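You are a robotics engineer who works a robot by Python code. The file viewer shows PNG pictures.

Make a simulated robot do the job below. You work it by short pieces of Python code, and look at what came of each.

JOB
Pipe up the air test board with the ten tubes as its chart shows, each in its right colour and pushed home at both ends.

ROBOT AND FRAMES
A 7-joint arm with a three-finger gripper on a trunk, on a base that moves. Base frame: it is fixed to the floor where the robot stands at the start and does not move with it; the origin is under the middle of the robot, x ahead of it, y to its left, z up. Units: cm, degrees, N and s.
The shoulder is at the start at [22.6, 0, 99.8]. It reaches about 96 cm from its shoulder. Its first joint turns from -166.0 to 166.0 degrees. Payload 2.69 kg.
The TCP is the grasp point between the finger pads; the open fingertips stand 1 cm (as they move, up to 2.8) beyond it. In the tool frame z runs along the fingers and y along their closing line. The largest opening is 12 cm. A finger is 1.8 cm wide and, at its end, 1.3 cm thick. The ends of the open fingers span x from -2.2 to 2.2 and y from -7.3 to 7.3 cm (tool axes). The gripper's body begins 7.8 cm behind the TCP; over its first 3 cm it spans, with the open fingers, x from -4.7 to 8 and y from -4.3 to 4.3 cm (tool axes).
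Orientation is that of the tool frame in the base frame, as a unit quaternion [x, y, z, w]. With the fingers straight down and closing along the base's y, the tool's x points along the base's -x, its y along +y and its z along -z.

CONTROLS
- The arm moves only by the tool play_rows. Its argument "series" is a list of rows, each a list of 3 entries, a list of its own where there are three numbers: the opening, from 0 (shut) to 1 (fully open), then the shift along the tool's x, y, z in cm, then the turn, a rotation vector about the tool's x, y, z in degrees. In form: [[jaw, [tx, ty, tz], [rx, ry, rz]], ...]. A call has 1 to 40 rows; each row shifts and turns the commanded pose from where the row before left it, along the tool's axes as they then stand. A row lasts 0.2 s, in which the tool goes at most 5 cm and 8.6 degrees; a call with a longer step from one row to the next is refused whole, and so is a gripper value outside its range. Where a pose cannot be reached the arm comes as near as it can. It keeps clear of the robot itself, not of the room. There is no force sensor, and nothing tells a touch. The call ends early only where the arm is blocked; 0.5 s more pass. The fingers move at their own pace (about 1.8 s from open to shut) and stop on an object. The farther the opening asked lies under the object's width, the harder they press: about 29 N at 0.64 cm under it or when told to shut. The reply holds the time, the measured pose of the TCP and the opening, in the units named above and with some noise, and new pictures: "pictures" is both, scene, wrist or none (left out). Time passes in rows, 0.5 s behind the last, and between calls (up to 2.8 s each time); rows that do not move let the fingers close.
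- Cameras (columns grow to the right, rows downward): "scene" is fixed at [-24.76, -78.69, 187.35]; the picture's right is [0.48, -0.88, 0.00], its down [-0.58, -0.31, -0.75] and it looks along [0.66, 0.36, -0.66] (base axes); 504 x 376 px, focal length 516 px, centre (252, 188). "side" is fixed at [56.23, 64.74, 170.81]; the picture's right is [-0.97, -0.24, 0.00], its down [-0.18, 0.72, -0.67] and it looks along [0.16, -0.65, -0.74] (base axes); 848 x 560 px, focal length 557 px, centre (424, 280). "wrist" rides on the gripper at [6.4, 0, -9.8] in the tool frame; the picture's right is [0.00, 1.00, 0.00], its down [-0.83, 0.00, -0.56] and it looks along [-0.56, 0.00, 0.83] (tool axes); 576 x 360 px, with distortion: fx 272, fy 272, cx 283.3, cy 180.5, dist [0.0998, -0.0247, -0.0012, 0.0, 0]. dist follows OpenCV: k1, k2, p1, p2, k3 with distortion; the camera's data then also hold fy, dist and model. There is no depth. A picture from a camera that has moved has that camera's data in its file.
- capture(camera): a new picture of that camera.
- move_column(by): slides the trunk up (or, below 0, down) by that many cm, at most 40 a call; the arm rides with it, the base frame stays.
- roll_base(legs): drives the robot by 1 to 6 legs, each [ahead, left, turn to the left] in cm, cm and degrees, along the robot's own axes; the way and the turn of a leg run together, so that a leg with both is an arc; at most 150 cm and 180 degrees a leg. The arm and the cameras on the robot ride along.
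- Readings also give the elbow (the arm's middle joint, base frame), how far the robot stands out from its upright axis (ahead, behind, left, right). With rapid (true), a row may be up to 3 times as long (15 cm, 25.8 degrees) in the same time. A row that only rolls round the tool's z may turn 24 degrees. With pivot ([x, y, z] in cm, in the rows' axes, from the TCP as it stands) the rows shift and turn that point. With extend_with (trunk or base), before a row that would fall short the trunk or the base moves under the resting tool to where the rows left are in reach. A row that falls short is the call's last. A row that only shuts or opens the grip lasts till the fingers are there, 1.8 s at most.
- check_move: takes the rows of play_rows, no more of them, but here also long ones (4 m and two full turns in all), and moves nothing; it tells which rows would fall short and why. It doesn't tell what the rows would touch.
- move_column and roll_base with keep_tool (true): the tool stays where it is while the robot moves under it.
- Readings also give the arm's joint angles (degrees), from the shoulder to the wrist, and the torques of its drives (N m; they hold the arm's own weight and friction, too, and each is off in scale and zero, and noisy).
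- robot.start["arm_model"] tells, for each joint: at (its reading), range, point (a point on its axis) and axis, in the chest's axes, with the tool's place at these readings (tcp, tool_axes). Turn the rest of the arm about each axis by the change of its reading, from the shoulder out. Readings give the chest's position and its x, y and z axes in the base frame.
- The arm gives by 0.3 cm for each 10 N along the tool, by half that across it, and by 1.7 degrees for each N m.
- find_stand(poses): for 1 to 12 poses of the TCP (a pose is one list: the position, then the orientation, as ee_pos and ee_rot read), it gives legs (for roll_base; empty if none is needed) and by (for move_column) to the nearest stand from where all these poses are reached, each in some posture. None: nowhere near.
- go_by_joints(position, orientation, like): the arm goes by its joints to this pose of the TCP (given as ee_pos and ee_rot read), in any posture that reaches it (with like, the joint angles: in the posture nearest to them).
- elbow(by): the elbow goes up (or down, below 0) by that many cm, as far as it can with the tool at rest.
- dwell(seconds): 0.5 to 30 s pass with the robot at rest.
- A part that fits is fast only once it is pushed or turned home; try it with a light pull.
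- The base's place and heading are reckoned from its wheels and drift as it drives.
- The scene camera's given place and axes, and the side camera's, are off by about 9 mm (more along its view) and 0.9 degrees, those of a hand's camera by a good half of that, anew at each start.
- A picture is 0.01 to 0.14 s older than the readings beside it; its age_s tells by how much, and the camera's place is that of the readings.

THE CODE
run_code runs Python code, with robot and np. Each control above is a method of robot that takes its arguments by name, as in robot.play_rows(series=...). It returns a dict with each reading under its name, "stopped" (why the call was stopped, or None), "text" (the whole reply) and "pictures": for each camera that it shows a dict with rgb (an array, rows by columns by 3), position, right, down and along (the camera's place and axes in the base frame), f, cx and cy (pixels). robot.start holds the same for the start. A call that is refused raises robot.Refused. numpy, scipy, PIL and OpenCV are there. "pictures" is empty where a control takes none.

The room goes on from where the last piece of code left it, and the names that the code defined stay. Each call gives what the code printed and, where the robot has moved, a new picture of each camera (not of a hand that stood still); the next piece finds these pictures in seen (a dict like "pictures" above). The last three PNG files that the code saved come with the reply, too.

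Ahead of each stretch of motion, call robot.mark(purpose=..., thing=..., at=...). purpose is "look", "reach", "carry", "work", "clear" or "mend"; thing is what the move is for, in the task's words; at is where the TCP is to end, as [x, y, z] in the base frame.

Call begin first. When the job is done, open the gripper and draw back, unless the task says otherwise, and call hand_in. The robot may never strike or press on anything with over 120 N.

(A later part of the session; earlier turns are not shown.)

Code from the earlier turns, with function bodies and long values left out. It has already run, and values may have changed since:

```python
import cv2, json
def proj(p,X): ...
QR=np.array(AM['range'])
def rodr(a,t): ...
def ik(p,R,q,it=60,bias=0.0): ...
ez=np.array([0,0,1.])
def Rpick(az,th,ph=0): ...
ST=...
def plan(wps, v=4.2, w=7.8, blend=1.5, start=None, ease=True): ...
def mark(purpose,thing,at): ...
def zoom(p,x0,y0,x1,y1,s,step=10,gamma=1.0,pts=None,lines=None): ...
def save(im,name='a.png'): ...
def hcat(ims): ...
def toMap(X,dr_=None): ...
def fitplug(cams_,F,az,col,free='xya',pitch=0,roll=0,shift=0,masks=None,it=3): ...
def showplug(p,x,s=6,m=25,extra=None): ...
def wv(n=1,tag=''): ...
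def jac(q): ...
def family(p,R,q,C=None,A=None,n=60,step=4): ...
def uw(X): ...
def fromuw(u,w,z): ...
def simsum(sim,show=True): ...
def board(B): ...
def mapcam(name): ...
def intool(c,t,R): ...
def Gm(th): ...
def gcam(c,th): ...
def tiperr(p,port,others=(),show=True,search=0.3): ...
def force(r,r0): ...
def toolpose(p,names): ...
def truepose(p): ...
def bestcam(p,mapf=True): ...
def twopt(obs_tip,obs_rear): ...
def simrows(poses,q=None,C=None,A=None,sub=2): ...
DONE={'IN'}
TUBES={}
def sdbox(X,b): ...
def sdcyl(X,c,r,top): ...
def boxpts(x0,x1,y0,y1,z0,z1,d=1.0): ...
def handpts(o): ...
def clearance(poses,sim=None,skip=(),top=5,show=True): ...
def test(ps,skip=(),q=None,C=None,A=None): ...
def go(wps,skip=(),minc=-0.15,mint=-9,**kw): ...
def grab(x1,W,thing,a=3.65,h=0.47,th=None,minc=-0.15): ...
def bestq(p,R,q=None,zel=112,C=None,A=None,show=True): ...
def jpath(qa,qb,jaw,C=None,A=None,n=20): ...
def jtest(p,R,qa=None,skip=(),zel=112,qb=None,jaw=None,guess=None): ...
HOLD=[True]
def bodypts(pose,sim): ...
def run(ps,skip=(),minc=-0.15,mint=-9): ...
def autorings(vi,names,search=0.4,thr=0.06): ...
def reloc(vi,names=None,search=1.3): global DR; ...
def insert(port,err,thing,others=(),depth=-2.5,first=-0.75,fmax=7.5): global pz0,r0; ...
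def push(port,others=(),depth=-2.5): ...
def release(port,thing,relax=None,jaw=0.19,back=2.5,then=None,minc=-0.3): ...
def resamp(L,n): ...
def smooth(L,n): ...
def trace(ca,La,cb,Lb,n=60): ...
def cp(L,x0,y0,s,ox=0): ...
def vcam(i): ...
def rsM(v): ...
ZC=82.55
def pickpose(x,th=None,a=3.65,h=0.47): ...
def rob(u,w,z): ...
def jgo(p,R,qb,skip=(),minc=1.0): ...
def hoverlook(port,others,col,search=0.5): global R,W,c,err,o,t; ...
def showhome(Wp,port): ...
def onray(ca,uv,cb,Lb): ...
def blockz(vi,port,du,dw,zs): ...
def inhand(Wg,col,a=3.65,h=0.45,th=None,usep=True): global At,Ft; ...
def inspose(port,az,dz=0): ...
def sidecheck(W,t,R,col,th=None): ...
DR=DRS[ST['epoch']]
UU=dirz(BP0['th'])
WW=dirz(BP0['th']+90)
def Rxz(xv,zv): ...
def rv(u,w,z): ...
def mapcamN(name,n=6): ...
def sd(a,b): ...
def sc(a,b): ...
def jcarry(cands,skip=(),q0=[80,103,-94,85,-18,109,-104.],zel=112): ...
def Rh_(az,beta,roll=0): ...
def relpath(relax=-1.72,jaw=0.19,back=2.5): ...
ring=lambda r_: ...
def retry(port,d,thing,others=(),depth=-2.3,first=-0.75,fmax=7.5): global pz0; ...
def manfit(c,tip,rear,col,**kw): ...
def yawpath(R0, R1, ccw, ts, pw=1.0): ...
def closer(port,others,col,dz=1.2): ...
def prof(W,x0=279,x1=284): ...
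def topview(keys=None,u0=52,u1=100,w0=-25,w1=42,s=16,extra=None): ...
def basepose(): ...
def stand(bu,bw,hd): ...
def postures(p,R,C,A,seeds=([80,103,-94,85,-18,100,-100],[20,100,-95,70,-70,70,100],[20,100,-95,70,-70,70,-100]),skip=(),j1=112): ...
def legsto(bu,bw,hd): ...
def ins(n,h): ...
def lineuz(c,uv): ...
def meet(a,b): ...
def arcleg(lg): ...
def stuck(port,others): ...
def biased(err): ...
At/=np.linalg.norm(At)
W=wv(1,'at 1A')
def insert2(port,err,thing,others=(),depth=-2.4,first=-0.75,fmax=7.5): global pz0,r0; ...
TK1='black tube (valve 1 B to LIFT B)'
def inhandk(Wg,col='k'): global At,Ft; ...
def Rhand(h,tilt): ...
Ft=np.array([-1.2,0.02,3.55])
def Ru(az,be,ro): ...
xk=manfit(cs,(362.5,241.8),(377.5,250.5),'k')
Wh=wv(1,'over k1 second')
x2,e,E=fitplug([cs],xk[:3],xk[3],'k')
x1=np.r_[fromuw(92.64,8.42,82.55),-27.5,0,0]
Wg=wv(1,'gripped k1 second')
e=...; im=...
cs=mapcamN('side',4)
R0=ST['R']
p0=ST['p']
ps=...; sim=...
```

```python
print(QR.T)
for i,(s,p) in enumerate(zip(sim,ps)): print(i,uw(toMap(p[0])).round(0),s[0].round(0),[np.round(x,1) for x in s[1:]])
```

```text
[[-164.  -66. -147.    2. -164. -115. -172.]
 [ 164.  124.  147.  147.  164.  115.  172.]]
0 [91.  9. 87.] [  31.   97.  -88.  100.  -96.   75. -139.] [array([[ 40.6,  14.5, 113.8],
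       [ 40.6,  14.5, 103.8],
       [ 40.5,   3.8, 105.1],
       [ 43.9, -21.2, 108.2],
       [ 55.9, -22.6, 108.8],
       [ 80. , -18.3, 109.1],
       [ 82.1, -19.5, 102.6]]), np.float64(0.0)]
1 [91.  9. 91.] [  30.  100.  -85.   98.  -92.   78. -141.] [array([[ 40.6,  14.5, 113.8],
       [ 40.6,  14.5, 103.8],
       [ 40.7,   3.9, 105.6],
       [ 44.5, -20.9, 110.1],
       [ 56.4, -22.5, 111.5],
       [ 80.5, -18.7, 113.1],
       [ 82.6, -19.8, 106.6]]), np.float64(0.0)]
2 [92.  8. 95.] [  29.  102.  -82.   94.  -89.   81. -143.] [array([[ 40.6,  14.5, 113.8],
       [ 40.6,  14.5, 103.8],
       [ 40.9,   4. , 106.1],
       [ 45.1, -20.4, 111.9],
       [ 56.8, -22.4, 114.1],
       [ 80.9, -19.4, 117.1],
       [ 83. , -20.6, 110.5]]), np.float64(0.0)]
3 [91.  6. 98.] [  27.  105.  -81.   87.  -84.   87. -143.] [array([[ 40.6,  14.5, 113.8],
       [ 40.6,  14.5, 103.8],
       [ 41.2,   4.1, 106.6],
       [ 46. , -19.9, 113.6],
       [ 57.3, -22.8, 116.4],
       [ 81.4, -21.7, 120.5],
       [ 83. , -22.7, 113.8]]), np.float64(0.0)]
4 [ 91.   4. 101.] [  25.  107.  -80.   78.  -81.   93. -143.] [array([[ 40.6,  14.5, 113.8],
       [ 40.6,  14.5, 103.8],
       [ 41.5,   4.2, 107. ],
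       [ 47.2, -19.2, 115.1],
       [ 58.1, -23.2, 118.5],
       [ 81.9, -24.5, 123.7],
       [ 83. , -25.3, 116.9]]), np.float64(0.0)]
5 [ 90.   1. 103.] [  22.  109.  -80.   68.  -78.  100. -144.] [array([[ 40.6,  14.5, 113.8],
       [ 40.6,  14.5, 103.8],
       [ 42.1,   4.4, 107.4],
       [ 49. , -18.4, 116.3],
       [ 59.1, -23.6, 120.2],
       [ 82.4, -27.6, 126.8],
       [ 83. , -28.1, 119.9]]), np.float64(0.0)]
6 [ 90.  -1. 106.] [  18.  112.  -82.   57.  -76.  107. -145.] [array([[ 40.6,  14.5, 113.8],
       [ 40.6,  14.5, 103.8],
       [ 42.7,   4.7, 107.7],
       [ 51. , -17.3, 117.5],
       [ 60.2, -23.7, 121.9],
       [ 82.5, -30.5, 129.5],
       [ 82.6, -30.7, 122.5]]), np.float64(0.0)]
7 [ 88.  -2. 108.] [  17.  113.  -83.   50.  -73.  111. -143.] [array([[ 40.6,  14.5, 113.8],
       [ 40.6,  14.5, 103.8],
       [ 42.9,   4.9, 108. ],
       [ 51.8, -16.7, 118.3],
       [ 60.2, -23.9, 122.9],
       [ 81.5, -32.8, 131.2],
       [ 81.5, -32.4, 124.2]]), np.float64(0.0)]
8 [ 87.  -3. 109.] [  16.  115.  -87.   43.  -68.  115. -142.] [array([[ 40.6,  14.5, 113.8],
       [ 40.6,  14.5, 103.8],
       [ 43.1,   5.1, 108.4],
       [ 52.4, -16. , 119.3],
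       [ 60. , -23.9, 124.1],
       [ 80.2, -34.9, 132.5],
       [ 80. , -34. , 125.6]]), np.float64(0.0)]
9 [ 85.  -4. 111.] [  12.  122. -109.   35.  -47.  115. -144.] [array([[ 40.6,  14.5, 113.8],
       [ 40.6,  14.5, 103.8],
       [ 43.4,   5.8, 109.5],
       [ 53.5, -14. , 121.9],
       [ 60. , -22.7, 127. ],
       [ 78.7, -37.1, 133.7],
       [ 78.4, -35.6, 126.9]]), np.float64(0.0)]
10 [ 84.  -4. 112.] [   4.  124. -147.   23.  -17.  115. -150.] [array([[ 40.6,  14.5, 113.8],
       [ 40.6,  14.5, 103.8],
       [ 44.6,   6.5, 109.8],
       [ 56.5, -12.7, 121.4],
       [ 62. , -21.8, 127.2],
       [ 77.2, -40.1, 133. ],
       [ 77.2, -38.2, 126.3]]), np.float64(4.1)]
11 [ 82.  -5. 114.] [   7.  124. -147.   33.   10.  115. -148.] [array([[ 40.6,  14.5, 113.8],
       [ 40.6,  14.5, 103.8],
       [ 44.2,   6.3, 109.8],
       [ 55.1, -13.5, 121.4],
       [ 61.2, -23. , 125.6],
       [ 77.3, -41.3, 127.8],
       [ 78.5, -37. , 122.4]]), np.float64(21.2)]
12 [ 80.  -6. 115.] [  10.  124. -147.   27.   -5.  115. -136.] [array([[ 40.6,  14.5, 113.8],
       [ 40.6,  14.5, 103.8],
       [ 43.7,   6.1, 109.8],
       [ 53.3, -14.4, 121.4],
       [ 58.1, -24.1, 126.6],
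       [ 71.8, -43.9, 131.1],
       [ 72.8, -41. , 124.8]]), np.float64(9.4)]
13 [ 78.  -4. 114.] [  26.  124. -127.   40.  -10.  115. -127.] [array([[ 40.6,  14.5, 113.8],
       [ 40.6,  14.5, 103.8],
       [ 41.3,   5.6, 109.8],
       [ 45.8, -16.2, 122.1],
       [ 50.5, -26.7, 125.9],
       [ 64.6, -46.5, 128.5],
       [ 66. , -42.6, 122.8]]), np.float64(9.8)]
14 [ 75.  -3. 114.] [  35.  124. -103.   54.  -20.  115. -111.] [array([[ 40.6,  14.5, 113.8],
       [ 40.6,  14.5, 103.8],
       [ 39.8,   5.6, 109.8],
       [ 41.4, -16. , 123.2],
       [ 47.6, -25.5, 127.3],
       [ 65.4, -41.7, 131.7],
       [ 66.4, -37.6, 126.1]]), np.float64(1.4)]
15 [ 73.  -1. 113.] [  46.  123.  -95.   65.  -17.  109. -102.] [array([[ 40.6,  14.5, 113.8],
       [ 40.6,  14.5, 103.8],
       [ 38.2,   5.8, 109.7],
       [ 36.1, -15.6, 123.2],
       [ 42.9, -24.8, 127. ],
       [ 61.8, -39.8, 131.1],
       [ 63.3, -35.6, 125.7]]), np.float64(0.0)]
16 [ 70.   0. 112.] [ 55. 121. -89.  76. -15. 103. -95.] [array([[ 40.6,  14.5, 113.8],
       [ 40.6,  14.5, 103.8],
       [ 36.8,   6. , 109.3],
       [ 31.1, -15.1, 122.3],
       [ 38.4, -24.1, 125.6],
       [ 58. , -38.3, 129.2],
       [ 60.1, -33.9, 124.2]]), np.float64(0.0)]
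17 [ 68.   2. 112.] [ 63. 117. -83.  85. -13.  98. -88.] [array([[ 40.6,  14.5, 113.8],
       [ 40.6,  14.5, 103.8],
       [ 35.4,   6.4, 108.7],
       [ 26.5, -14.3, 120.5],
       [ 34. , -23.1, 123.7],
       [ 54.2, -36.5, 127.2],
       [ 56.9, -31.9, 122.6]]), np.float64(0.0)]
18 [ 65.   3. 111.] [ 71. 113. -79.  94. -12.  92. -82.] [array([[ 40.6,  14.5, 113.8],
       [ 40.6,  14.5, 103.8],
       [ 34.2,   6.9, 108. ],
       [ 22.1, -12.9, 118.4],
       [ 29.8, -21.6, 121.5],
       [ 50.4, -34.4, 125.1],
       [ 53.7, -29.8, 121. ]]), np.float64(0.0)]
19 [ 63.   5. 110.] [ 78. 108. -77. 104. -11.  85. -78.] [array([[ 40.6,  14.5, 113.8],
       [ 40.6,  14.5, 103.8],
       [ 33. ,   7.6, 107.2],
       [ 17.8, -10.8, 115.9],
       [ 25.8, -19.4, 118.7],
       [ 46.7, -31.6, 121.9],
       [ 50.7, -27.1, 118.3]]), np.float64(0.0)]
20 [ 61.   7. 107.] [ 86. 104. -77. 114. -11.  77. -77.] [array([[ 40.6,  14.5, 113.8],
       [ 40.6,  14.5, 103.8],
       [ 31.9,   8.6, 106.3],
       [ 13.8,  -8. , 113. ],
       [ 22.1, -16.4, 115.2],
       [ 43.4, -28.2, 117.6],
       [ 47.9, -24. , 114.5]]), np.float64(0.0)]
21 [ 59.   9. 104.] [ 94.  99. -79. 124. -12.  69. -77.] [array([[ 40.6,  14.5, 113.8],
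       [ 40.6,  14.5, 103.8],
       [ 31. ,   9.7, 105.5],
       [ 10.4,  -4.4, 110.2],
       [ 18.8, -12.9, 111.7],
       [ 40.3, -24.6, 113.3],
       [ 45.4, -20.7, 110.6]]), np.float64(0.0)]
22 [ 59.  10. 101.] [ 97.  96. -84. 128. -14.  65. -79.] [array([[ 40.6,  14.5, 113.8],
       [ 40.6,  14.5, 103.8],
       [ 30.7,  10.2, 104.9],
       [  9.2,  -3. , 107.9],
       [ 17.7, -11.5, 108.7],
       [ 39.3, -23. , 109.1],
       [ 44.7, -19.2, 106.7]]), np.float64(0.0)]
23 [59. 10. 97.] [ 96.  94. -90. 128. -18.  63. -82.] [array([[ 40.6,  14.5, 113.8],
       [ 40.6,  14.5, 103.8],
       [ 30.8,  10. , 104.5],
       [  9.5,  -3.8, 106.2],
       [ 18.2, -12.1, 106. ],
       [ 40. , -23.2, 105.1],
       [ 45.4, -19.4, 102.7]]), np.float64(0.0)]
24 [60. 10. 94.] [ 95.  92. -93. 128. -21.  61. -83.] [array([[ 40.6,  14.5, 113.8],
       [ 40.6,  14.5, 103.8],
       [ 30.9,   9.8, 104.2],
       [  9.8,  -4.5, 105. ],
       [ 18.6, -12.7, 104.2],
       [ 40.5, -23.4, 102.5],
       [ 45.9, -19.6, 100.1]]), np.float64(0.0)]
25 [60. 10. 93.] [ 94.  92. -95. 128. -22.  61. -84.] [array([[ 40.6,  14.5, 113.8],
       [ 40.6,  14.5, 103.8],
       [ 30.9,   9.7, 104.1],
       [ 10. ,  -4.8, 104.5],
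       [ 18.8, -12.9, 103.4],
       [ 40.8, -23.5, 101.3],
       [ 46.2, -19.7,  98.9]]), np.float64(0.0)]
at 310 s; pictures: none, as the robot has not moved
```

```python
az=26
pe,Re=inspose('1B',az,2.2)
def summ(ps,skip):
    sim=simrows(ps); a=simsum(sim,show=False); b=clearance(ps,sim,skip,show=False)
    return sim,a,b
for (A1,A2,A3,ts) in [((88,3,104),(77,-3,110),(64,5,109),[.2,.55,.88]),((86,3,104),(74,-5,109),(63,5,108),[.25,.65,.92]),((88,0,101),(77,-7,105),(64,3,108),[.3,.7,.92])]:
    Rs=yawpath(R0,Re,False,ts)
    wps=[(p0+[0,0,3]+rv(.5,0,0),R0),(p0+[0,0,10]+rv(1.5,-.5,0),R0),(rob(*A1),Rs[0]),(rob(*A2),Rs[1]),(rob(*A3),Rs[2]),(pe+[0,0,9]+rv(-1.5,0,0),Re),(pe+[0,0,3]+rv(-.7,0,0),Re),(pe,Re)]
    ps=plan(wps); sim,a,b=test(ps,skip=['1B']); clearance(ps[5:-3],sim[5:-3],skip=['1B'])
    rear=np.array([uw(toMap(p[0]+p[1]@(Ft-At*3.2))) for p in ps]); print('   far',np.linalg.norm(rear-[80,18,93],axis=1).max().round(1),np.linalg.norm(rear-[83.6,8,90.6],axis=1).max().round(1))
```

```text
sim: min elbow z 101.2, end elbow [  7.83  -0.66 101.18], end q [101.  86. -93. 135. -30.  54. -74.], margins [61.  7. 54. 12. 68.  0. 29.], reach err 0.00
  clear(27 rows): board 1.2 tip@0; ~b2 1.4 plug@26; table 1.6 plug@0; 1A 2.3 plug@26; ~b1 2.8 plug@26
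  clear(19 rows): ~k3 6.9 tip@18; ~b1 7.6 plug@18; 1A 7.7 plug@18; ~b2 8.6 plug@18; LB 8.7 tip@0
   far 24.0 26.1
  sim: min elbow z 101.8, end elbow [  7.8   -0.71 101.83], end q [101.  87. -93. 135. -29.  53. -75.], margins [61. 12. 54. 12. 68.  2. 29.], reach err 0.00
  clear(27 rows): board 1.2 tip@0; ~b2 1.4 plug@26; table 1.6 plug@0; 1A 2.3 plug@26; ~b1 2.8 plug@26
  clear(19 rows): ~k3 7.0 tip@18; LB 7.4 tip@0; 1A 7.8 plug@18; ~b1 7.8 plug@18; ~b2 8.7 plug@18
   far 25.5 26.0
  sim: min elbow z 103.7, end elbow [  7.81  -0.84 103.69], end q [101.  90. -95. 135. -26.  52. -78.], margins [61. 15. 52. 12. 68.  4. 29.], reach err 0.00
  clear(27 rows): board 1.2 tip@0; ~b2 1.4 plug@26; table 1.6 plug@0; 1A 2.3 plug@26; ~b1 2.8 plug@26
  clear(19 rows): LB 6.5 tip@0; ~k3 7.0 tip@18; 1A 7.9 plug@18; ~b1 7.9 plug@18; ~b2 8.8 plug@18
   far 24.5 25.8
at 310 s; pictures: none, as the robot has not moved
```

```python
Rs=yawpath(R0,Re,False,[.3,.72,.93])
wps=[(p0+[0,0,3]+rv(.5,0,0),R0),(p0+[0,0,10]+rv(1.5,-.5,0),R0),(rob(88,0,101),Rs[0]),(rob(77,-8,106),Rs[1]),(rob(64,4,108),Rs[2]),(pe+[0,0,9]+rv(-1.5,0,0),Re),(pe+[0,0,3]+rv(-.7,0,0),Re),(pe,Re)]
mark('carry',TK1,pe)
r=go(wps,skip=['1B'])
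hoverlook('1B',['2A','2B'],'k')
cs=mapcamN('side',4); save(zoom(cs,340,170,560,350,5,step=20,gamma=.8),'b.png')
```

```text
sim: min elbow z 103.9, end elbow [  7.82  -0.86 103.9 ], end q [101.  91. -95. 135. -25.  52. -79.], margins [61. 15. 52. 12. 68.  4. 29.], reach err 0.00
  clear(28 rows): board 1.2 tip@0; ~b2 1.4 plug@27; table 1.6 plug@0; 1A 2.3 plug@27; ~b1 2.8 plug@27
t 316.2 pos [ 58.62 -10.28  93.26] err [-0.08  0.16  0.01] rot err [-0.1  -0.1   0.03] open 1.32 stopped None
  q [101.5, 75.6, -88.4, 134.6, -40.4, 60.1, -63.4] elbow [8.47, -0.18, 95.16] chest z 103.78
  view 91 over 1B cam-cmd [-0.31 -0.15 -0.01] [-0.02  0.    0.05]
  ring 1B [283.57 196.63] 0.052  ring 2A [402.57 219.5 ] 0.468  ring 2B [361.54 250.99] 0.188
  pnp [ 0.04  0.16  0.06  0.02 -0.01  0.01] 0.02 tip-port (u,w,z) [-0.25 -0.08  2.25] axis [ 0.  0. -1.]
at 316 s; pictures: scene, wrist, side, a.png, b.png
```

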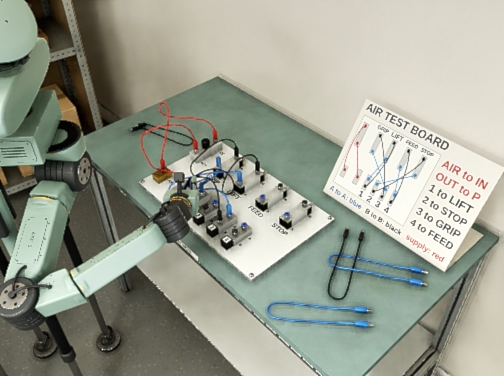

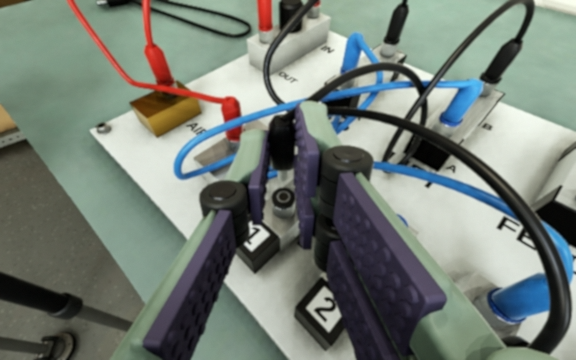

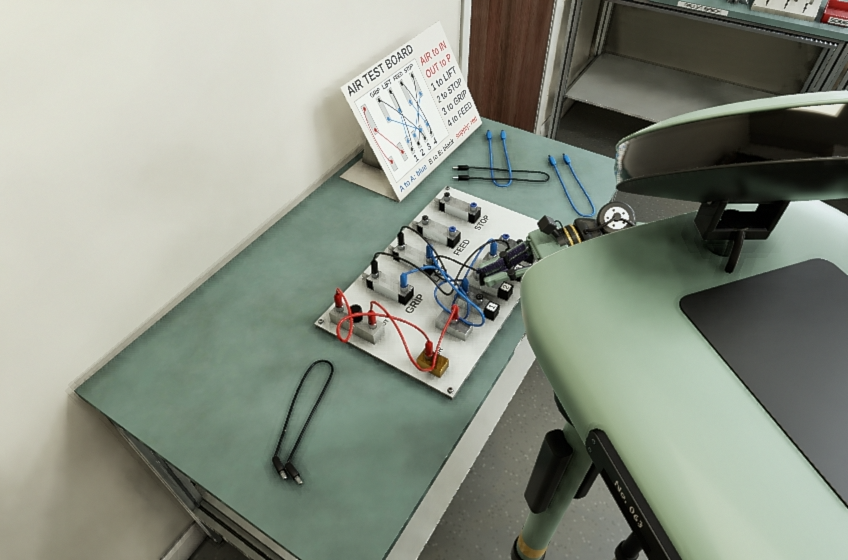

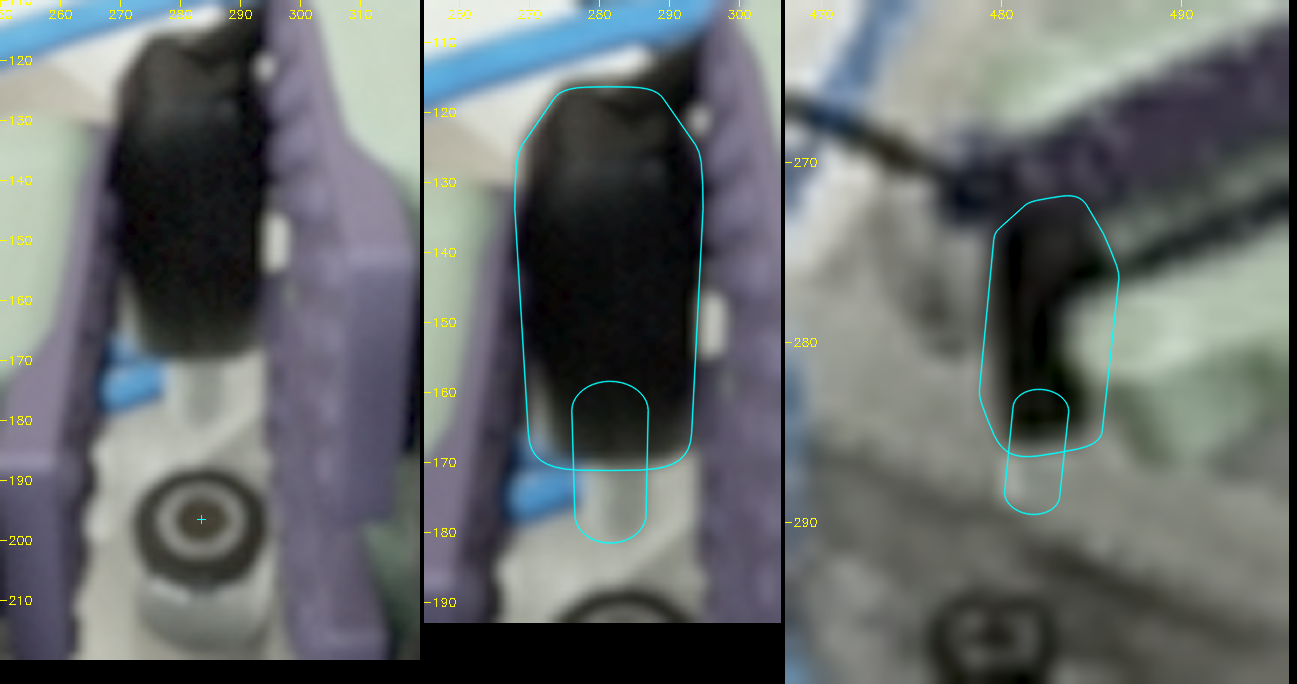

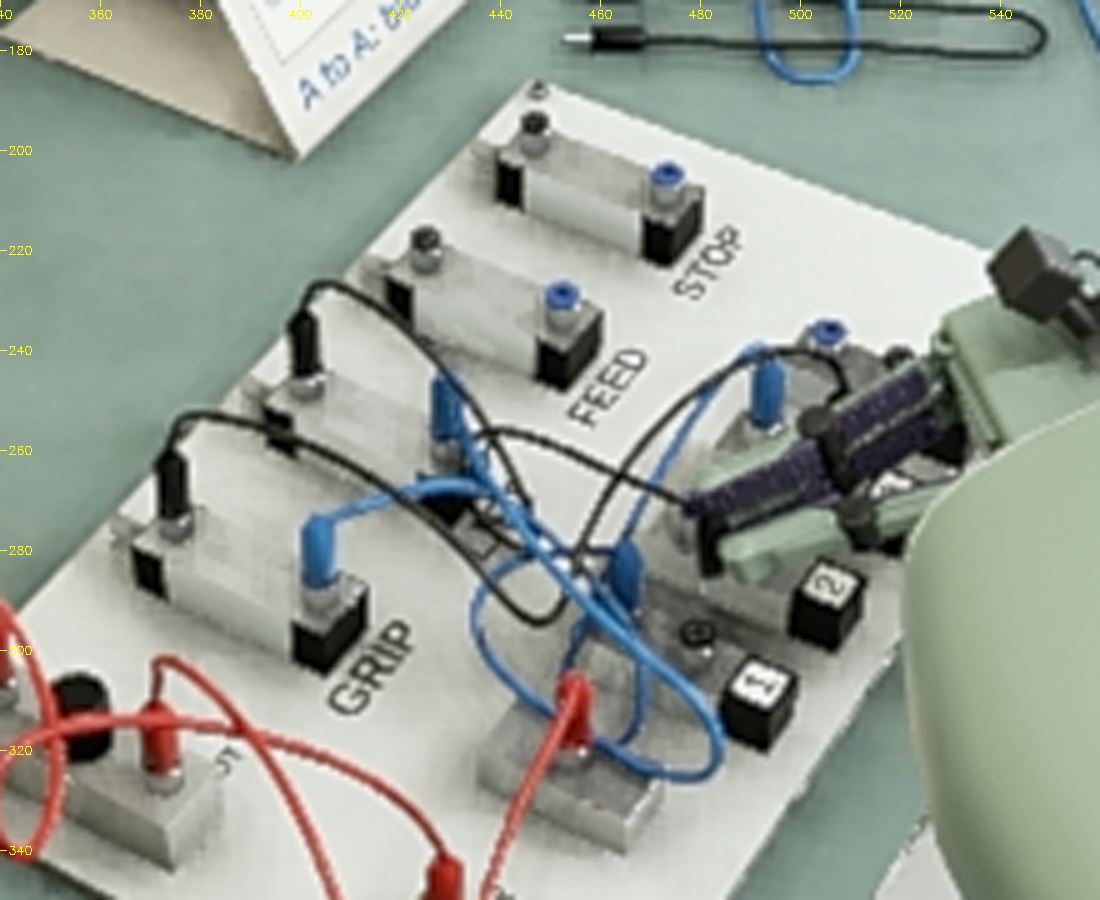

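```python
im=inhandk(W)
Ft[1]=0.01
err,c,t,R,o=tiperr(W,'1B',['2B'],search=.3)
print(Ft,uw(err))
save(im,'a.png')
```

```text
in hand [-1.25 -0.02  3.53] 0.98 pitch free [-1.19 -0.02  3.5 ] [0.2 4.3] 0.97
  Ft [-1.29 -0.02  3.58]
  ring 1B [283.57 196.63] 0.052  ring 2B [359.33 264.15] 0.347
  pnp [ 0.04  0.16  0.06  0.02 -0.01  0.01] 0.02 tip-port (u,w,z) [-0.22 -0.11  2.32] axis [ 0.  0. -1.]
[-1.29  0.01  3.58] [-0.22 -0.11  2.32]
at 316 s; pictures: a.png
```

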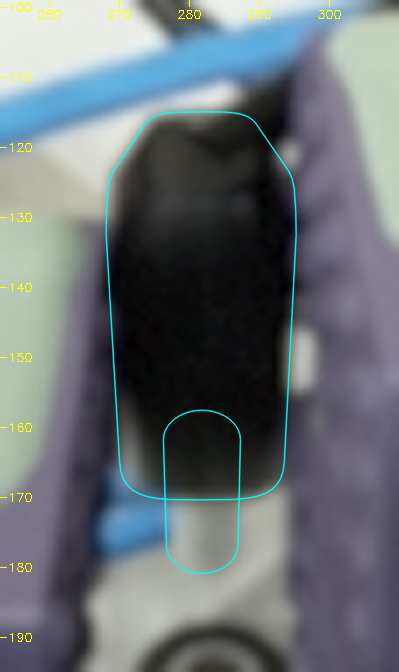

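```python
Wp=insert('1B',biased(err),TK1,depth=-2.4); showhome(Wp,'1B')
cs=mapcamN('side',6); save(zoom(cs,400,220,540,340,7,gamma=.8),'b.png')
```

```text
entered: F [ 1.17 -0.36 -3.99] err [-0.17  0.1   0.39] open 1.32
  pushed: F [  2.1    1.98 -22.37] err [-0.13  0.02  1.02] open 1.32
  view 92 home 1B cam-cmd [-0.41 -0.1   0.92] [ 0.41 -1.42 -0.24]
at 319 s; pictures: scene, wrist, side, a.png, b.png
```

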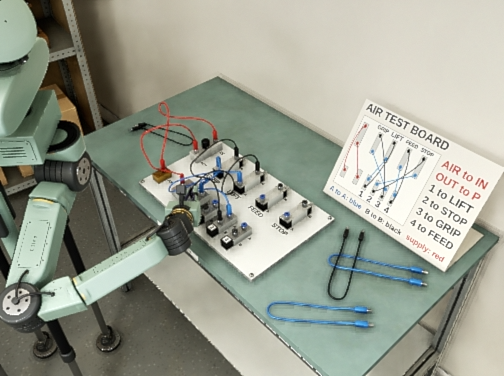

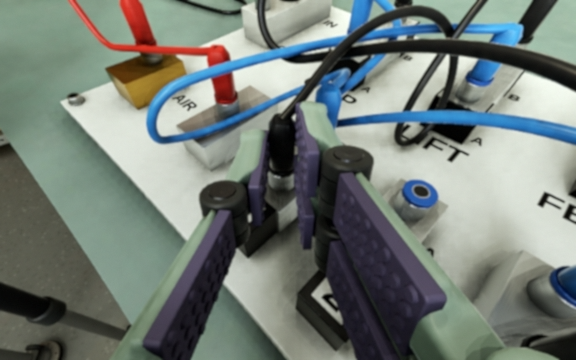

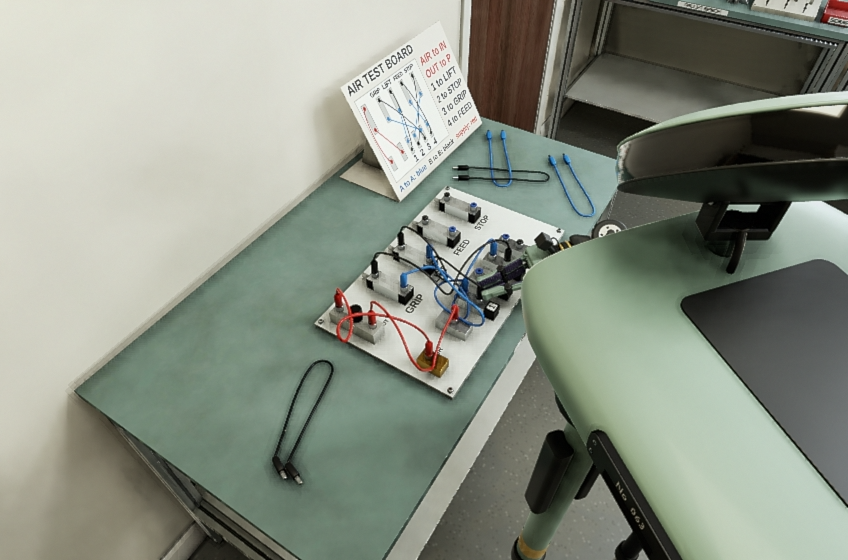

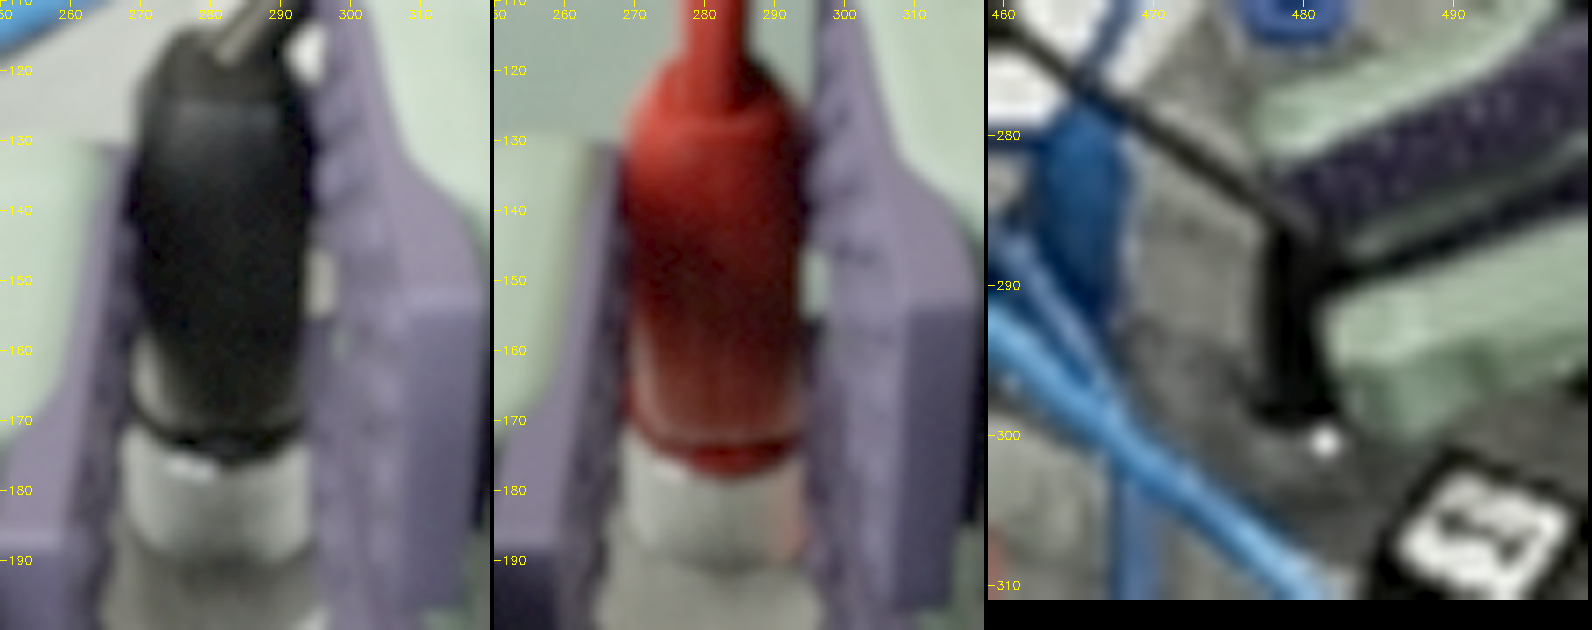

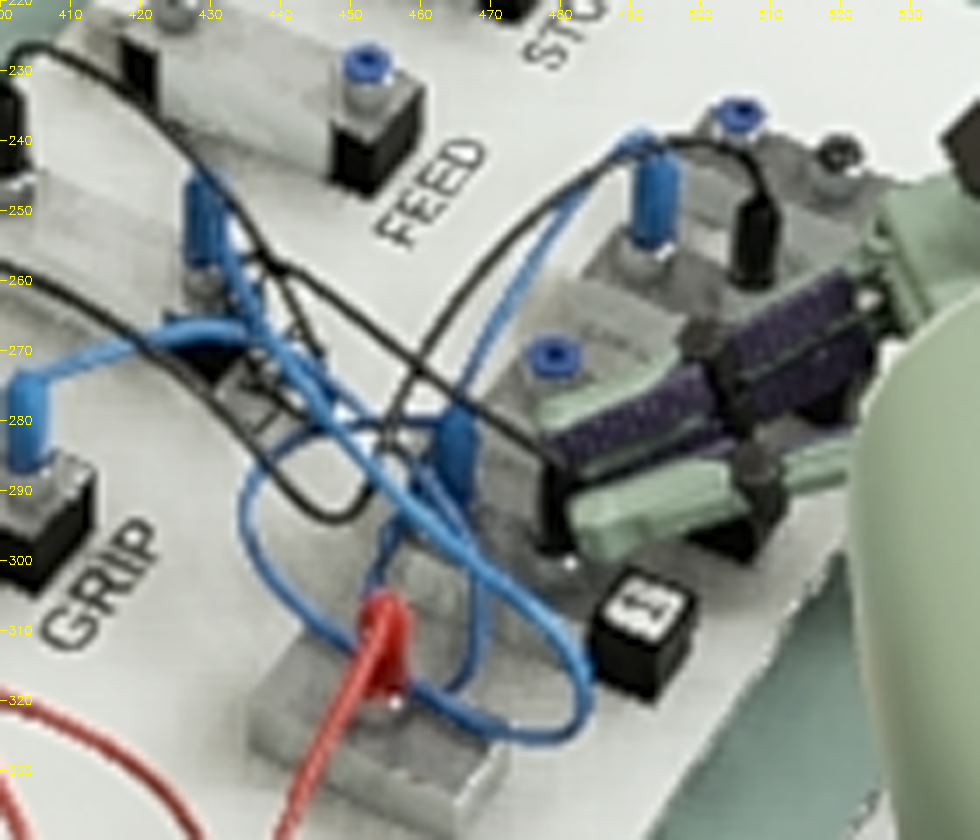

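```python
cs=mapcamN('side',10); sc_=mapcamN('scene',10)
def orthouw(c,u0,u1,w0,w1,z=82.3,s=14,gamma=.8):
    U,Wd=np.meshgrid(u1-(np.arange(int((u1-u0)*s))+.5)/s,w1-(np.arange(int((w1-w0)*s))+.5)/s,indexing='ij')
    X=U[...,None]*UU+Wd[...,None]*WW+z*ez; uv=proj(c,X.reshape(-1,3)).reshape(*U.shape,2).astype(np.float32)
    im=cv2.remap(c['rgb'],uv[...,0]-.5,uv[...,1]-.5,cv2.INTER_CUBIC); im=np.ascontiguousarray((255*(im/255.)**gamma).astype(np.uint8))
    for u in range(int(np.ceil(u0/5))*5,int(u1),5): y=int((u1-u)*s); cv2.line(im,(0,y),(8,y),(255,255,0),1); cv2.putText(im,str(u),(10,y+4),0,.45,(255,255,0),1)
    for w in range(int(np.ceil(w0/5))*5,int(w1),5): x=int((w1-w)*s); cv2.line(im,(x,0),(x,8),(255,255,0),1); cv2.putText(im,str(w),(x-10,22),0,.45,(255,255,0),1)
    return im
save(hcat([orthouw(sc_,50,100,-58,-12),orthouw(cs,50,100,-58,-12)]),'a.png')
save(orthouw(cs,62,92,32,68,s=26),'b.png')
```

```text
at 319 s; pictures: a.png, b.png
```

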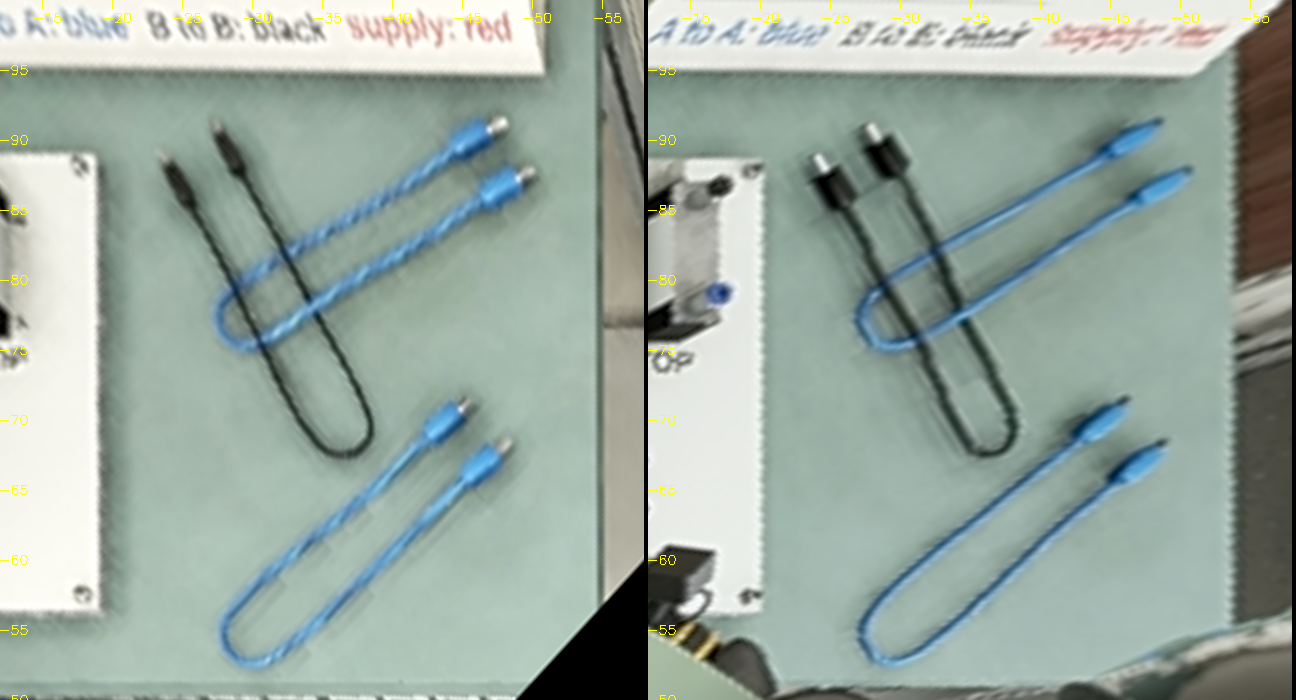

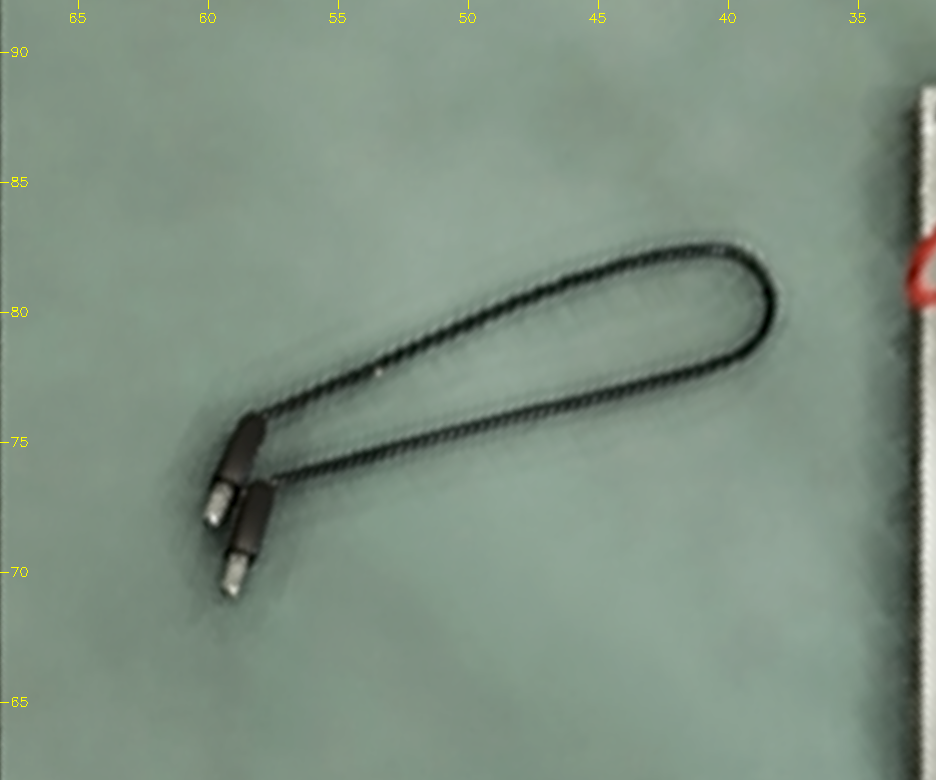

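```python
cs=mapcamN('side',20); sc_=mapcamN('scene',20)
def zraw(c,X,m,s):
    u=proj(c,[X])[0]; x0,y0=int(u[0]-m),int(u[1]-m*.8); im=c['rgb'][y0:int(u[1]+m*.8),x0:int(u[0]+m)]
    return (255*np.clip(cv2.resize(im,None,fx=s,fy=s,interpolation=cv2.INTER_LANCZOS4)/200.,0,1)**.9).astype(np.uint8)
save(hcat([zraw(cs,fromuw(79,-31.5,82.4),22,17),zraw(sc_,fromuw(79,-31.5,82.4),22,17)]),'a.png')
```

```text
at 319 s; pictures: a.png
```

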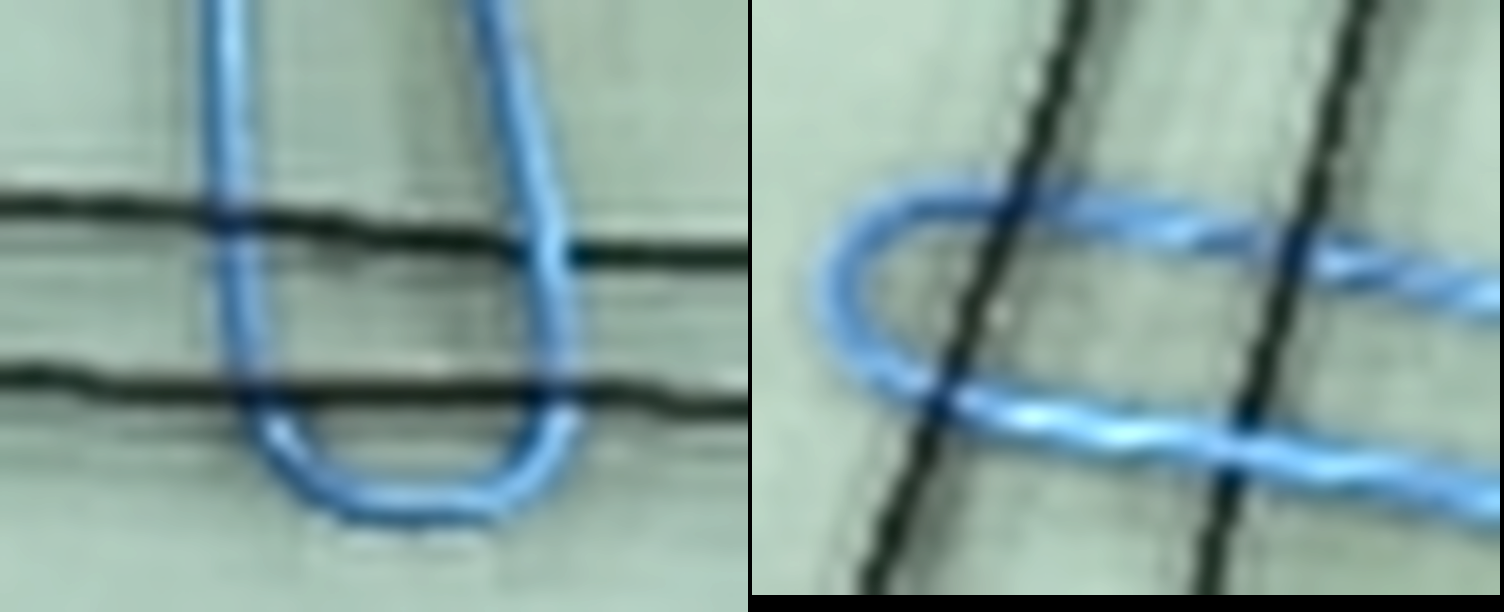

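```python
Ft_,At_=Ft.copy(),At.copy()
def insP(n,h,dz=0): return inspose(n,h-18.69,dz)
def pickP(u,w,s,dz=0):
    p,R=pickpose(np.r_[fromuw(u,w,ZC),s-18.69,0,0]); return p+[0,0,dz],R
def post2(p,R,C,A,zmin=99):
    out=[]
    for s in ([80,103,-94,85,-18,100,-100],[20,100,-95,70,-70,70,100],[20,100,-95,70,-70,70,-100],[20,100,-95,110,-170+10,70,0],[0,100,-95,110,150,70,0],[0,100,-95,100,-90,-70,0]):
        q,e=ik(A.T@(p-C),A.T@R,s,it=60)
        if e>.1 or q[2]>0: continue
        for qq,el in family(p,R,q,C,A,step=10,n=9):
            mg=np.minimum(qq-QR[:,0],QR[:,1]-qq); mg[0]=min(118-qq[0],qq[0]+100); mg[3]=min(mg[3],qq[3]-15); mg[1]+=4
            ue=uw(toMap(el))
            if qq[2]<0 and (el[2]>zmin or (ue[0]<38 and el[2]>80)): out.append((mg.min(),qq,ue))
        if out and max(o[0] for o in out)>8: break
    return max(out,key=lambda x:x[0]) if out else (-99,np.zeros(7),np.zeros(3))
PS={'FA90':insP('FA',85),'FB90':insP('FB',85),'SA90':insP('SA',80),'SB90':insP('SB',80),'4A15':insP('4A',15),'4A80':insP('4A',80),'4B40':insP('4B',40),'4B65':insP('4B',65),'2A15':insP('2A',15),'2B30':insP('2B',30),
 'b4':pickP(70.5,-44.5,-50),'b3':pickP(90.5,-46.5,-62),'k4':pickP(88,-24.2,28),'back':pickP(94,-2,-90),'tri':pickP(65,-26,-110)}
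import time; t0=time.time()
for st in [(16,-62,35),(14,-55,20),(17,8,-35),(0,-10,0)]:
    C,A=stand(*st); print(st,'shoulder',uw(toMap(C)).round(0))
    for k,(p,R) in PS.items():
        m,q,e=post2(p,R,C,A); print('   %-5s %4.0f'%(k,m),q.round(0),e.round(0))
    print(time.time()-t0)
```

```text
(16, -62, 35) shoulder [ 26. -55. 104.]
   FA90    25 [  59.  103. -106.  113.   49.   -1. -133.] [ 68. -61. 111.]
   FB90    42 [ 59.  86. -93.  99. -67.  20. -30.] [ 69. -61. 101.]
   SA90    23 [  75.  105. -106.  124.  -49.   -2.  -36.] [ 63. -69. 112.]
   SB90    36 [ 74.  91. -98. 111. -59.  15. -35.] [ 65. -69. 104.]
   4A15     8 [  10.  120. -116.  130. -129.  105.  140.] [ 62. -33. 121.]
   4A80     9 [  62.  116. -112.  138.  -22.  -26.  -53.] [ 65. -61. 119.]
   4B40     2 [  36.   84.  -99.  145.   10. -104.  -85.] [ 70. -46.  99.]
   4B65   -99 [0. 0. 0. 0. 0. 0. 0.] [0. 0. 0.]
   2A15    13 [  -1.  111. -115.  105.   47. -102.  -53.] [ 60. -26. 115.]
   2B30    17 [   6.  111. -112.  118.   38.  -97.  -56.] [ 63. -30. 116.]
   b4       8 [ 82.  99. -87. 139. -94. 101. -39.] [ 61. -72. 110.]
   b3      22 [ 70. 106. -99.  98. -92.  90. -56.] [ 65. -66. 113.]
   k4      35 [  64.   93.  -87.  107. -101.   79. -129.] [ 68. -64. 106.]
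   back   -99 [0. 0. 0. 0. 0. 0. 0.] [0. 0. 0.]
   tri     17 [  44.  111. -100.  109.  -65.   93.   24.] [ 68. -51. 116.]
0.5220136642456055
(14, -55, 20) shoulder [ 26. -51. 104.]
   FA90    25 [  47.  103. -106.  116.   49.   -1. -134.] [ 68. -61. 111.]
   FB90    42 [ 47.  86. -93. 102. -66.  20. -30.] [ 69. -61. 101.]
   SA90    20 [  63.  106. -106.  127.  -78.   -2.   -8.] [ 63. -69. 113.]
   SB90    34 [ 62.  91. -97. 113. -59.  16. -35.] [ 64. -69. 104.]
   4A15     7 [  -4.  121. -116.  133. -128.  106.  143.] [ 63. -32. 121.]
   4A80     6 [  59.   87.  -99.  141. -150.   28.   56.] [ 65. -67. 102.]
   4B40   -99 [0. 0. 0. 0. 0. 0. 0.] [0. 0. 0.]
   4B65   -99 [0. 0. 0. 0. 0. 0. 0.] [0. 0. 0.]
   2A15    11 [ -15.  112. -115.  109.   48. -104.  -51.] [ 61. -25. 116.]
   2B30    15 [  -8.  111. -111.  121.   37. -100.  -55.] [ 64. -28. 115.]
   b4       6 [ 71. 111. -90. 141. -90.  89. -40.] [ 59. -71. 117.]
   b3      22 [ 58. 106. -98. 101. -93.  91. -57.] [ 65. -66. 113.]
   k4      35 [  52.   93.  -87.  110. -101.   79. -129.] [ 67. -64. 106.]
   back   -99 [0. 0. 0. 0. 0. 0. 0.] [0. 0. 0.]
   tri     18 [ 33. 105. -95. 113. -68.  97.  27.] [ 70. -52. 113.]
1.259282112121582
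(17, 8, -35) shoulder [ 27.   1. 104.]
   FA90    32 [ 52.  85. -94. 115. -29.  59. -78.] [ 41. -41. 100.]
   FB90    44 [ 41.  84. -92. 101. -29.  62. -79.] [ 47. -39. 100.]
   SA90    40 [ 59.  73. -84. 107. -39.  75. -73.] [ 36. -40.  94.]
   SB90    45 [ 48.  83. -90.  95. -28.  70. -82.] [ 43. -40. 100.]
   4A15   -99 [0. 0. 0. 0. 0. 0. 0.] [0. 0. 0.]
   4A80    17 [ 74.  49. -78. 130. -55.  87. -53.] [ 30. -32.  81.]
   4B40   -99 [0. 0. 0. 0. 0. 0. 0.] [0. 0. 0.]
   4B65     4 [  92.   98. -103.  143.  160.  -47.   90.] [ 17. -36. 108.]
   2A15   -99 [0. 0. 0. 0. 0. 0. 0.] [0. 0. 0.]
   2B30   -99 [0. 0. 0. 0. 0. 0. 0.] [0. 0. 0.]
   b4      28 [  73.   97.  -88.  119. -101.   79. -117.] [ 28. -40. 108.]
   b3      32 [  38.   95.  -91.   80. -104.   83. -110.] [ 49. -38. 107.]
   k4      37 [ 46.  87. -82. 105.  91. -78.  -5.] [ 45. -40. 102.]
   back    19 [ -10.  105. -104.   79.  -85.   96.  -39.] [ 69. -17. 113.]
   tri     14 [ 51. 102. -89. 133. -88. 101. -23.] [ 42. -40. 112.]
2.0902364253997803
(0, -10, 0) shoulder [ 13. -10. 104.]
   FA90    43 [ 65.  85. -92.  94. -28.  58. -78.] [ 41. -41. 101.]
   FB90    44 [ 54.  84. -89.  75. -28.  65. -81.] [ 47. -37. 100.]
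   SA90    45 [ 73.  80. -86.  89. -34.  67. -77.] [ 36. -43.  98.]
   SB90    44 [ 61.  84. -88.  71. -28.  71. -83.] [ 43. -39. 100.]
   4A15   -99 [0. 0. 0. 0. 0. 0. 0.] [0. 0. 0.]
   4A80    31 [ 82.  50. -69. 116. -65.  80. -50.] [ 30. -37.  82.]
   4B40   -99 [0. 0. 0. 0. 0. 0. 0.] [0. 0. 0.]
   4B65    13 [101.  56. -84. 134. -69.  61. -41.] [ 20. -40.  84.]
   2A15   -99 [0. 0. 0. 0. 0. 0. 0.] [0. 0. 0.]
   2B30   -99 [0. 0. 0. 0. 0. 0. 0.] [0. 0. 0.]
   b4      31 [  86.   94.  -88.  106. -104.   84. -109.] [ 29. -46. 107.]
   b3      32 [  47.   93.  -91.   48. -105.   83. -117.] [ 50. -34. 106.]
   k4      10 [  53.  118. -121.   81.  -49.   49.  162.] [ 45. -34. 119.]
   back   -99 [0. 0. 0. 0. 0. 0. 0.] [0. 0. 0.]
   tri     17 [ 62. 111. -99. 111. -82.  93. -24.] [ 41. -38. 116.]
2.8697118759155273
at 319 s; pictures: none, as the robot has not moved
```

```python
TK2='black tube for 2 B to STOP B'
print(TK1)
def Rpk(s,th): return rodr(ez,-np.radians(DR[2]))@Rpick(s-18.69,th)
Rn=Rpk(105,3)
pin=rob(74.5,53.1,81.95+0.12+2.75+0.11)
pre,w0,bk=relpath()
R_=ST['R']; Rs=yawpath(R_,Rn,False,[.12,.45,.8])
then=[(w0[0]+bk*1.5+[0,0,6],R_),(rob(63,11,106),Rs[0]),(rob(72,28,110),Rs[1]),(rob(75,48,104),Rs[2]),(pin+[0,0,9],Rn,.15),(pin+[0,0,3],Rn,.15)]
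DONE.add('1B'); HOLD[0]=False
ps=pre+plan([w0]+then,start=pre[-1],v=3.6,blend=1.0)
sim,a,b=test(ps,skip=['1B']); clearance(ps[6:],sim[6:],top=7)
for i,(s,p) in enumerate(zip(sim,ps)):
    if i%3==0: print(i,uw(toMap(p[0])).round(0),s[0].round(0),uw(toMap(s[1][3])).round(0))
DONE.discard('1B'); HOLD[0]=True
```

```text
black tube (valve 1 B to LIFT B)
  sim: min elbow z 93.1, end elbow [ 68.28  -7.29 111.35], end q [-16. 102. -87. 108. -77.  86. 159.], margins [60.  0. 52.  1. 87. 10. 13.], reach err 0.00
  clear(27 rows): v1 0.8 tip@1; ~b2 0.8 tip@0; 1A 0.9 tip@0; 2B 0.9 knuckle@1; coil1 1.0 tip@0
  clear(21 rows): ~r1 1.9 tip@12; table 3.1 tip@20; ~k3 6.0 tip@0; ~r2 6.2 tip@10; ~b2 8.1 tip@0; 1B 8.9 tip@0; 1A 9.2 tip@0
0 [60. 10. 89.] [102.  73. -95. 134. -45.  59. -67.] [10.  3. 93.]
3 [58.  8. 93.] [104.  75. -89. 132. -39.  64. -66.] [ 8.  4. 95.]
6 [ 61.  10. 102.] [101.  88. -74. 137. -35.  53. -49.] [  9.   2. 104.]
9 [ 65.  16. 107.] [102. 116. -58. 145. -33.  32. -18.] [ 12.   5. 121.]
12 [ 70.  24. 109.] [ 69. 124. -44. 142. -69.  58.  57.] [ 27.  -0. 126.]
15 [ 73.  33. 108.] [ 25. 124. -57. 128. -75.  92.  95.] [ 49.   3. 126.]
18 [ 74.  43. 106.] [ -4. 119. -70. 112. -72. 104. 121.] [ 61.  12. 122.]
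21 [ 75.  50. 100.] [-15. 112. -77. 103. -70. 101. 142.] [ 66.  17. 118.]
24 [75. 53. 91.] [-16. 103. -83. 107. -75.  90. 159.] [ 68.  17. 112.]
at 319 s; pictures: none, as the robot has not moved
```

```python
TK2='black tube (valve 2 B to STOP B)'
Rn=Rpk(108,3)
Rs=yawpath(R_,Rn,False,[.15,.42,.78],pw=.6)
then=[(w0[0]+bk*1+[0,0,6],R_),(rob(66,8,104),Rs[0]),(rob(80,22,108),Rs[1]),(rob(82,45,106.5),Rs[2]),(pin+[0,0,10],Rn,.15),(pin+[0,0,3],Rn,.15)]
DONE.add('1B'); HOLD[0]=False
ps=pre+plan([w0]+then,start=pre[-1],v=3.6,blend=1.0)
sim,a,b=test(ps,skip=['1B']); clearance(ps[6:],sim[6:],top=7)
for i,(s,p) in enumerate(zip(sim,ps)):
    if i%3==0: print(i,uw(toMap(p[0])).round(0),s[0].round(0),uw(toMap(s[1][3])).round(0))
print(TUBES['r1'][::3].round(0).tolist())
DONE.discard('1B'); HOLD[0]=True
save(hcat([zoom(cs,310,280,470,390,5,gamma=.8),zoom(sc_,110,80,230,190,5,gamma=.8)]),'a.png')
```

```text
sim: min elbow z 93.1, end elbow [ 68.31  -7.27 111.28], end q [-16. 101. -87. 108. -77.  86. 156.], margins [60.  0. 52. 13. 87. 10. 16.], reach err 0.00
  clear(29 rows): v1 0.8 tip@1; ~b2 0.8 tip@0; 1A 0.9 tip@0; 2B 0.9 knuckle@1; coil1 1.0 tip@0
  clear(23 rows): table 3.1 tip@22; ~k3 3.4 tip@0; ~r1 3.7 cam@21; ~b2 5.5 tip@0; 1B 7.7 tip@0; 1A 7.8 tip@0; ~b1 8.3 tip@0
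0 [60. 10. 89.] [102.  73. -95. 134. -45.  59. -67.] [10.  3. 93.]
3 [58.  8. 93.] [104.  75. -89. 132. -40.  64. -66.] [ 8.  4. 95.]
6 [ 62.   8. 100.] [ 97.  92. -75. 134. -38.  54. -47.] [ 10.   0. 106.]
9 [ 69.  11. 105.] [ 89. 119. -67. 133. -41.  44. -17.] [ 18.   1. 123.]
12 [ 76.  18. 107.] [ 61. 124. -63. 127. -64.  60.  34.] [ 32.  -2. 125.]
15 [ 80.  26. 108.] [ 30. 122. -67. 114. -72.  84.  66.] [ 48.   1. 124.]
18 [ 81.  37. 107.] [  4. 117. -71. 102. -73. 101.  96.] [ 59.   8. 121.]
21 [ 81.  46. 105.] [-13. 115. -77.  92. -70. 104. 119.] [ 65.  16. 120.]
24 [76. 51. 97.] [-15. 108. -79. 102. -70.  96. 147.] [ 67.  16. 116.]
27 [75. 53. 89.] [-16. 102. -86. 108. -76.  87. 156.] [ 68.  16. 112.]
[[84.0, 29.0, 92.0], [83.0, 30.0, 94.0], [81.0, 31.0, 96.0], [79.0, 33.0, 97.0], [76.0, 35.0, 97.0], [74.0, 37.0, 97.0], [73.0, 39.0, 97.0], [72.0, 41.0, 99.0], [73.0, 40.0, 101.0], [73.0, 37.0, 100.0], [71.0, 35.0, 99.0], [70.0, 33.0, 98.0], [68.0, 32.0, 96.0], [66.0, 30.0, 94.0], [65.0, 29.0, 92.0]]
at 319 s; pictures: a.png
```

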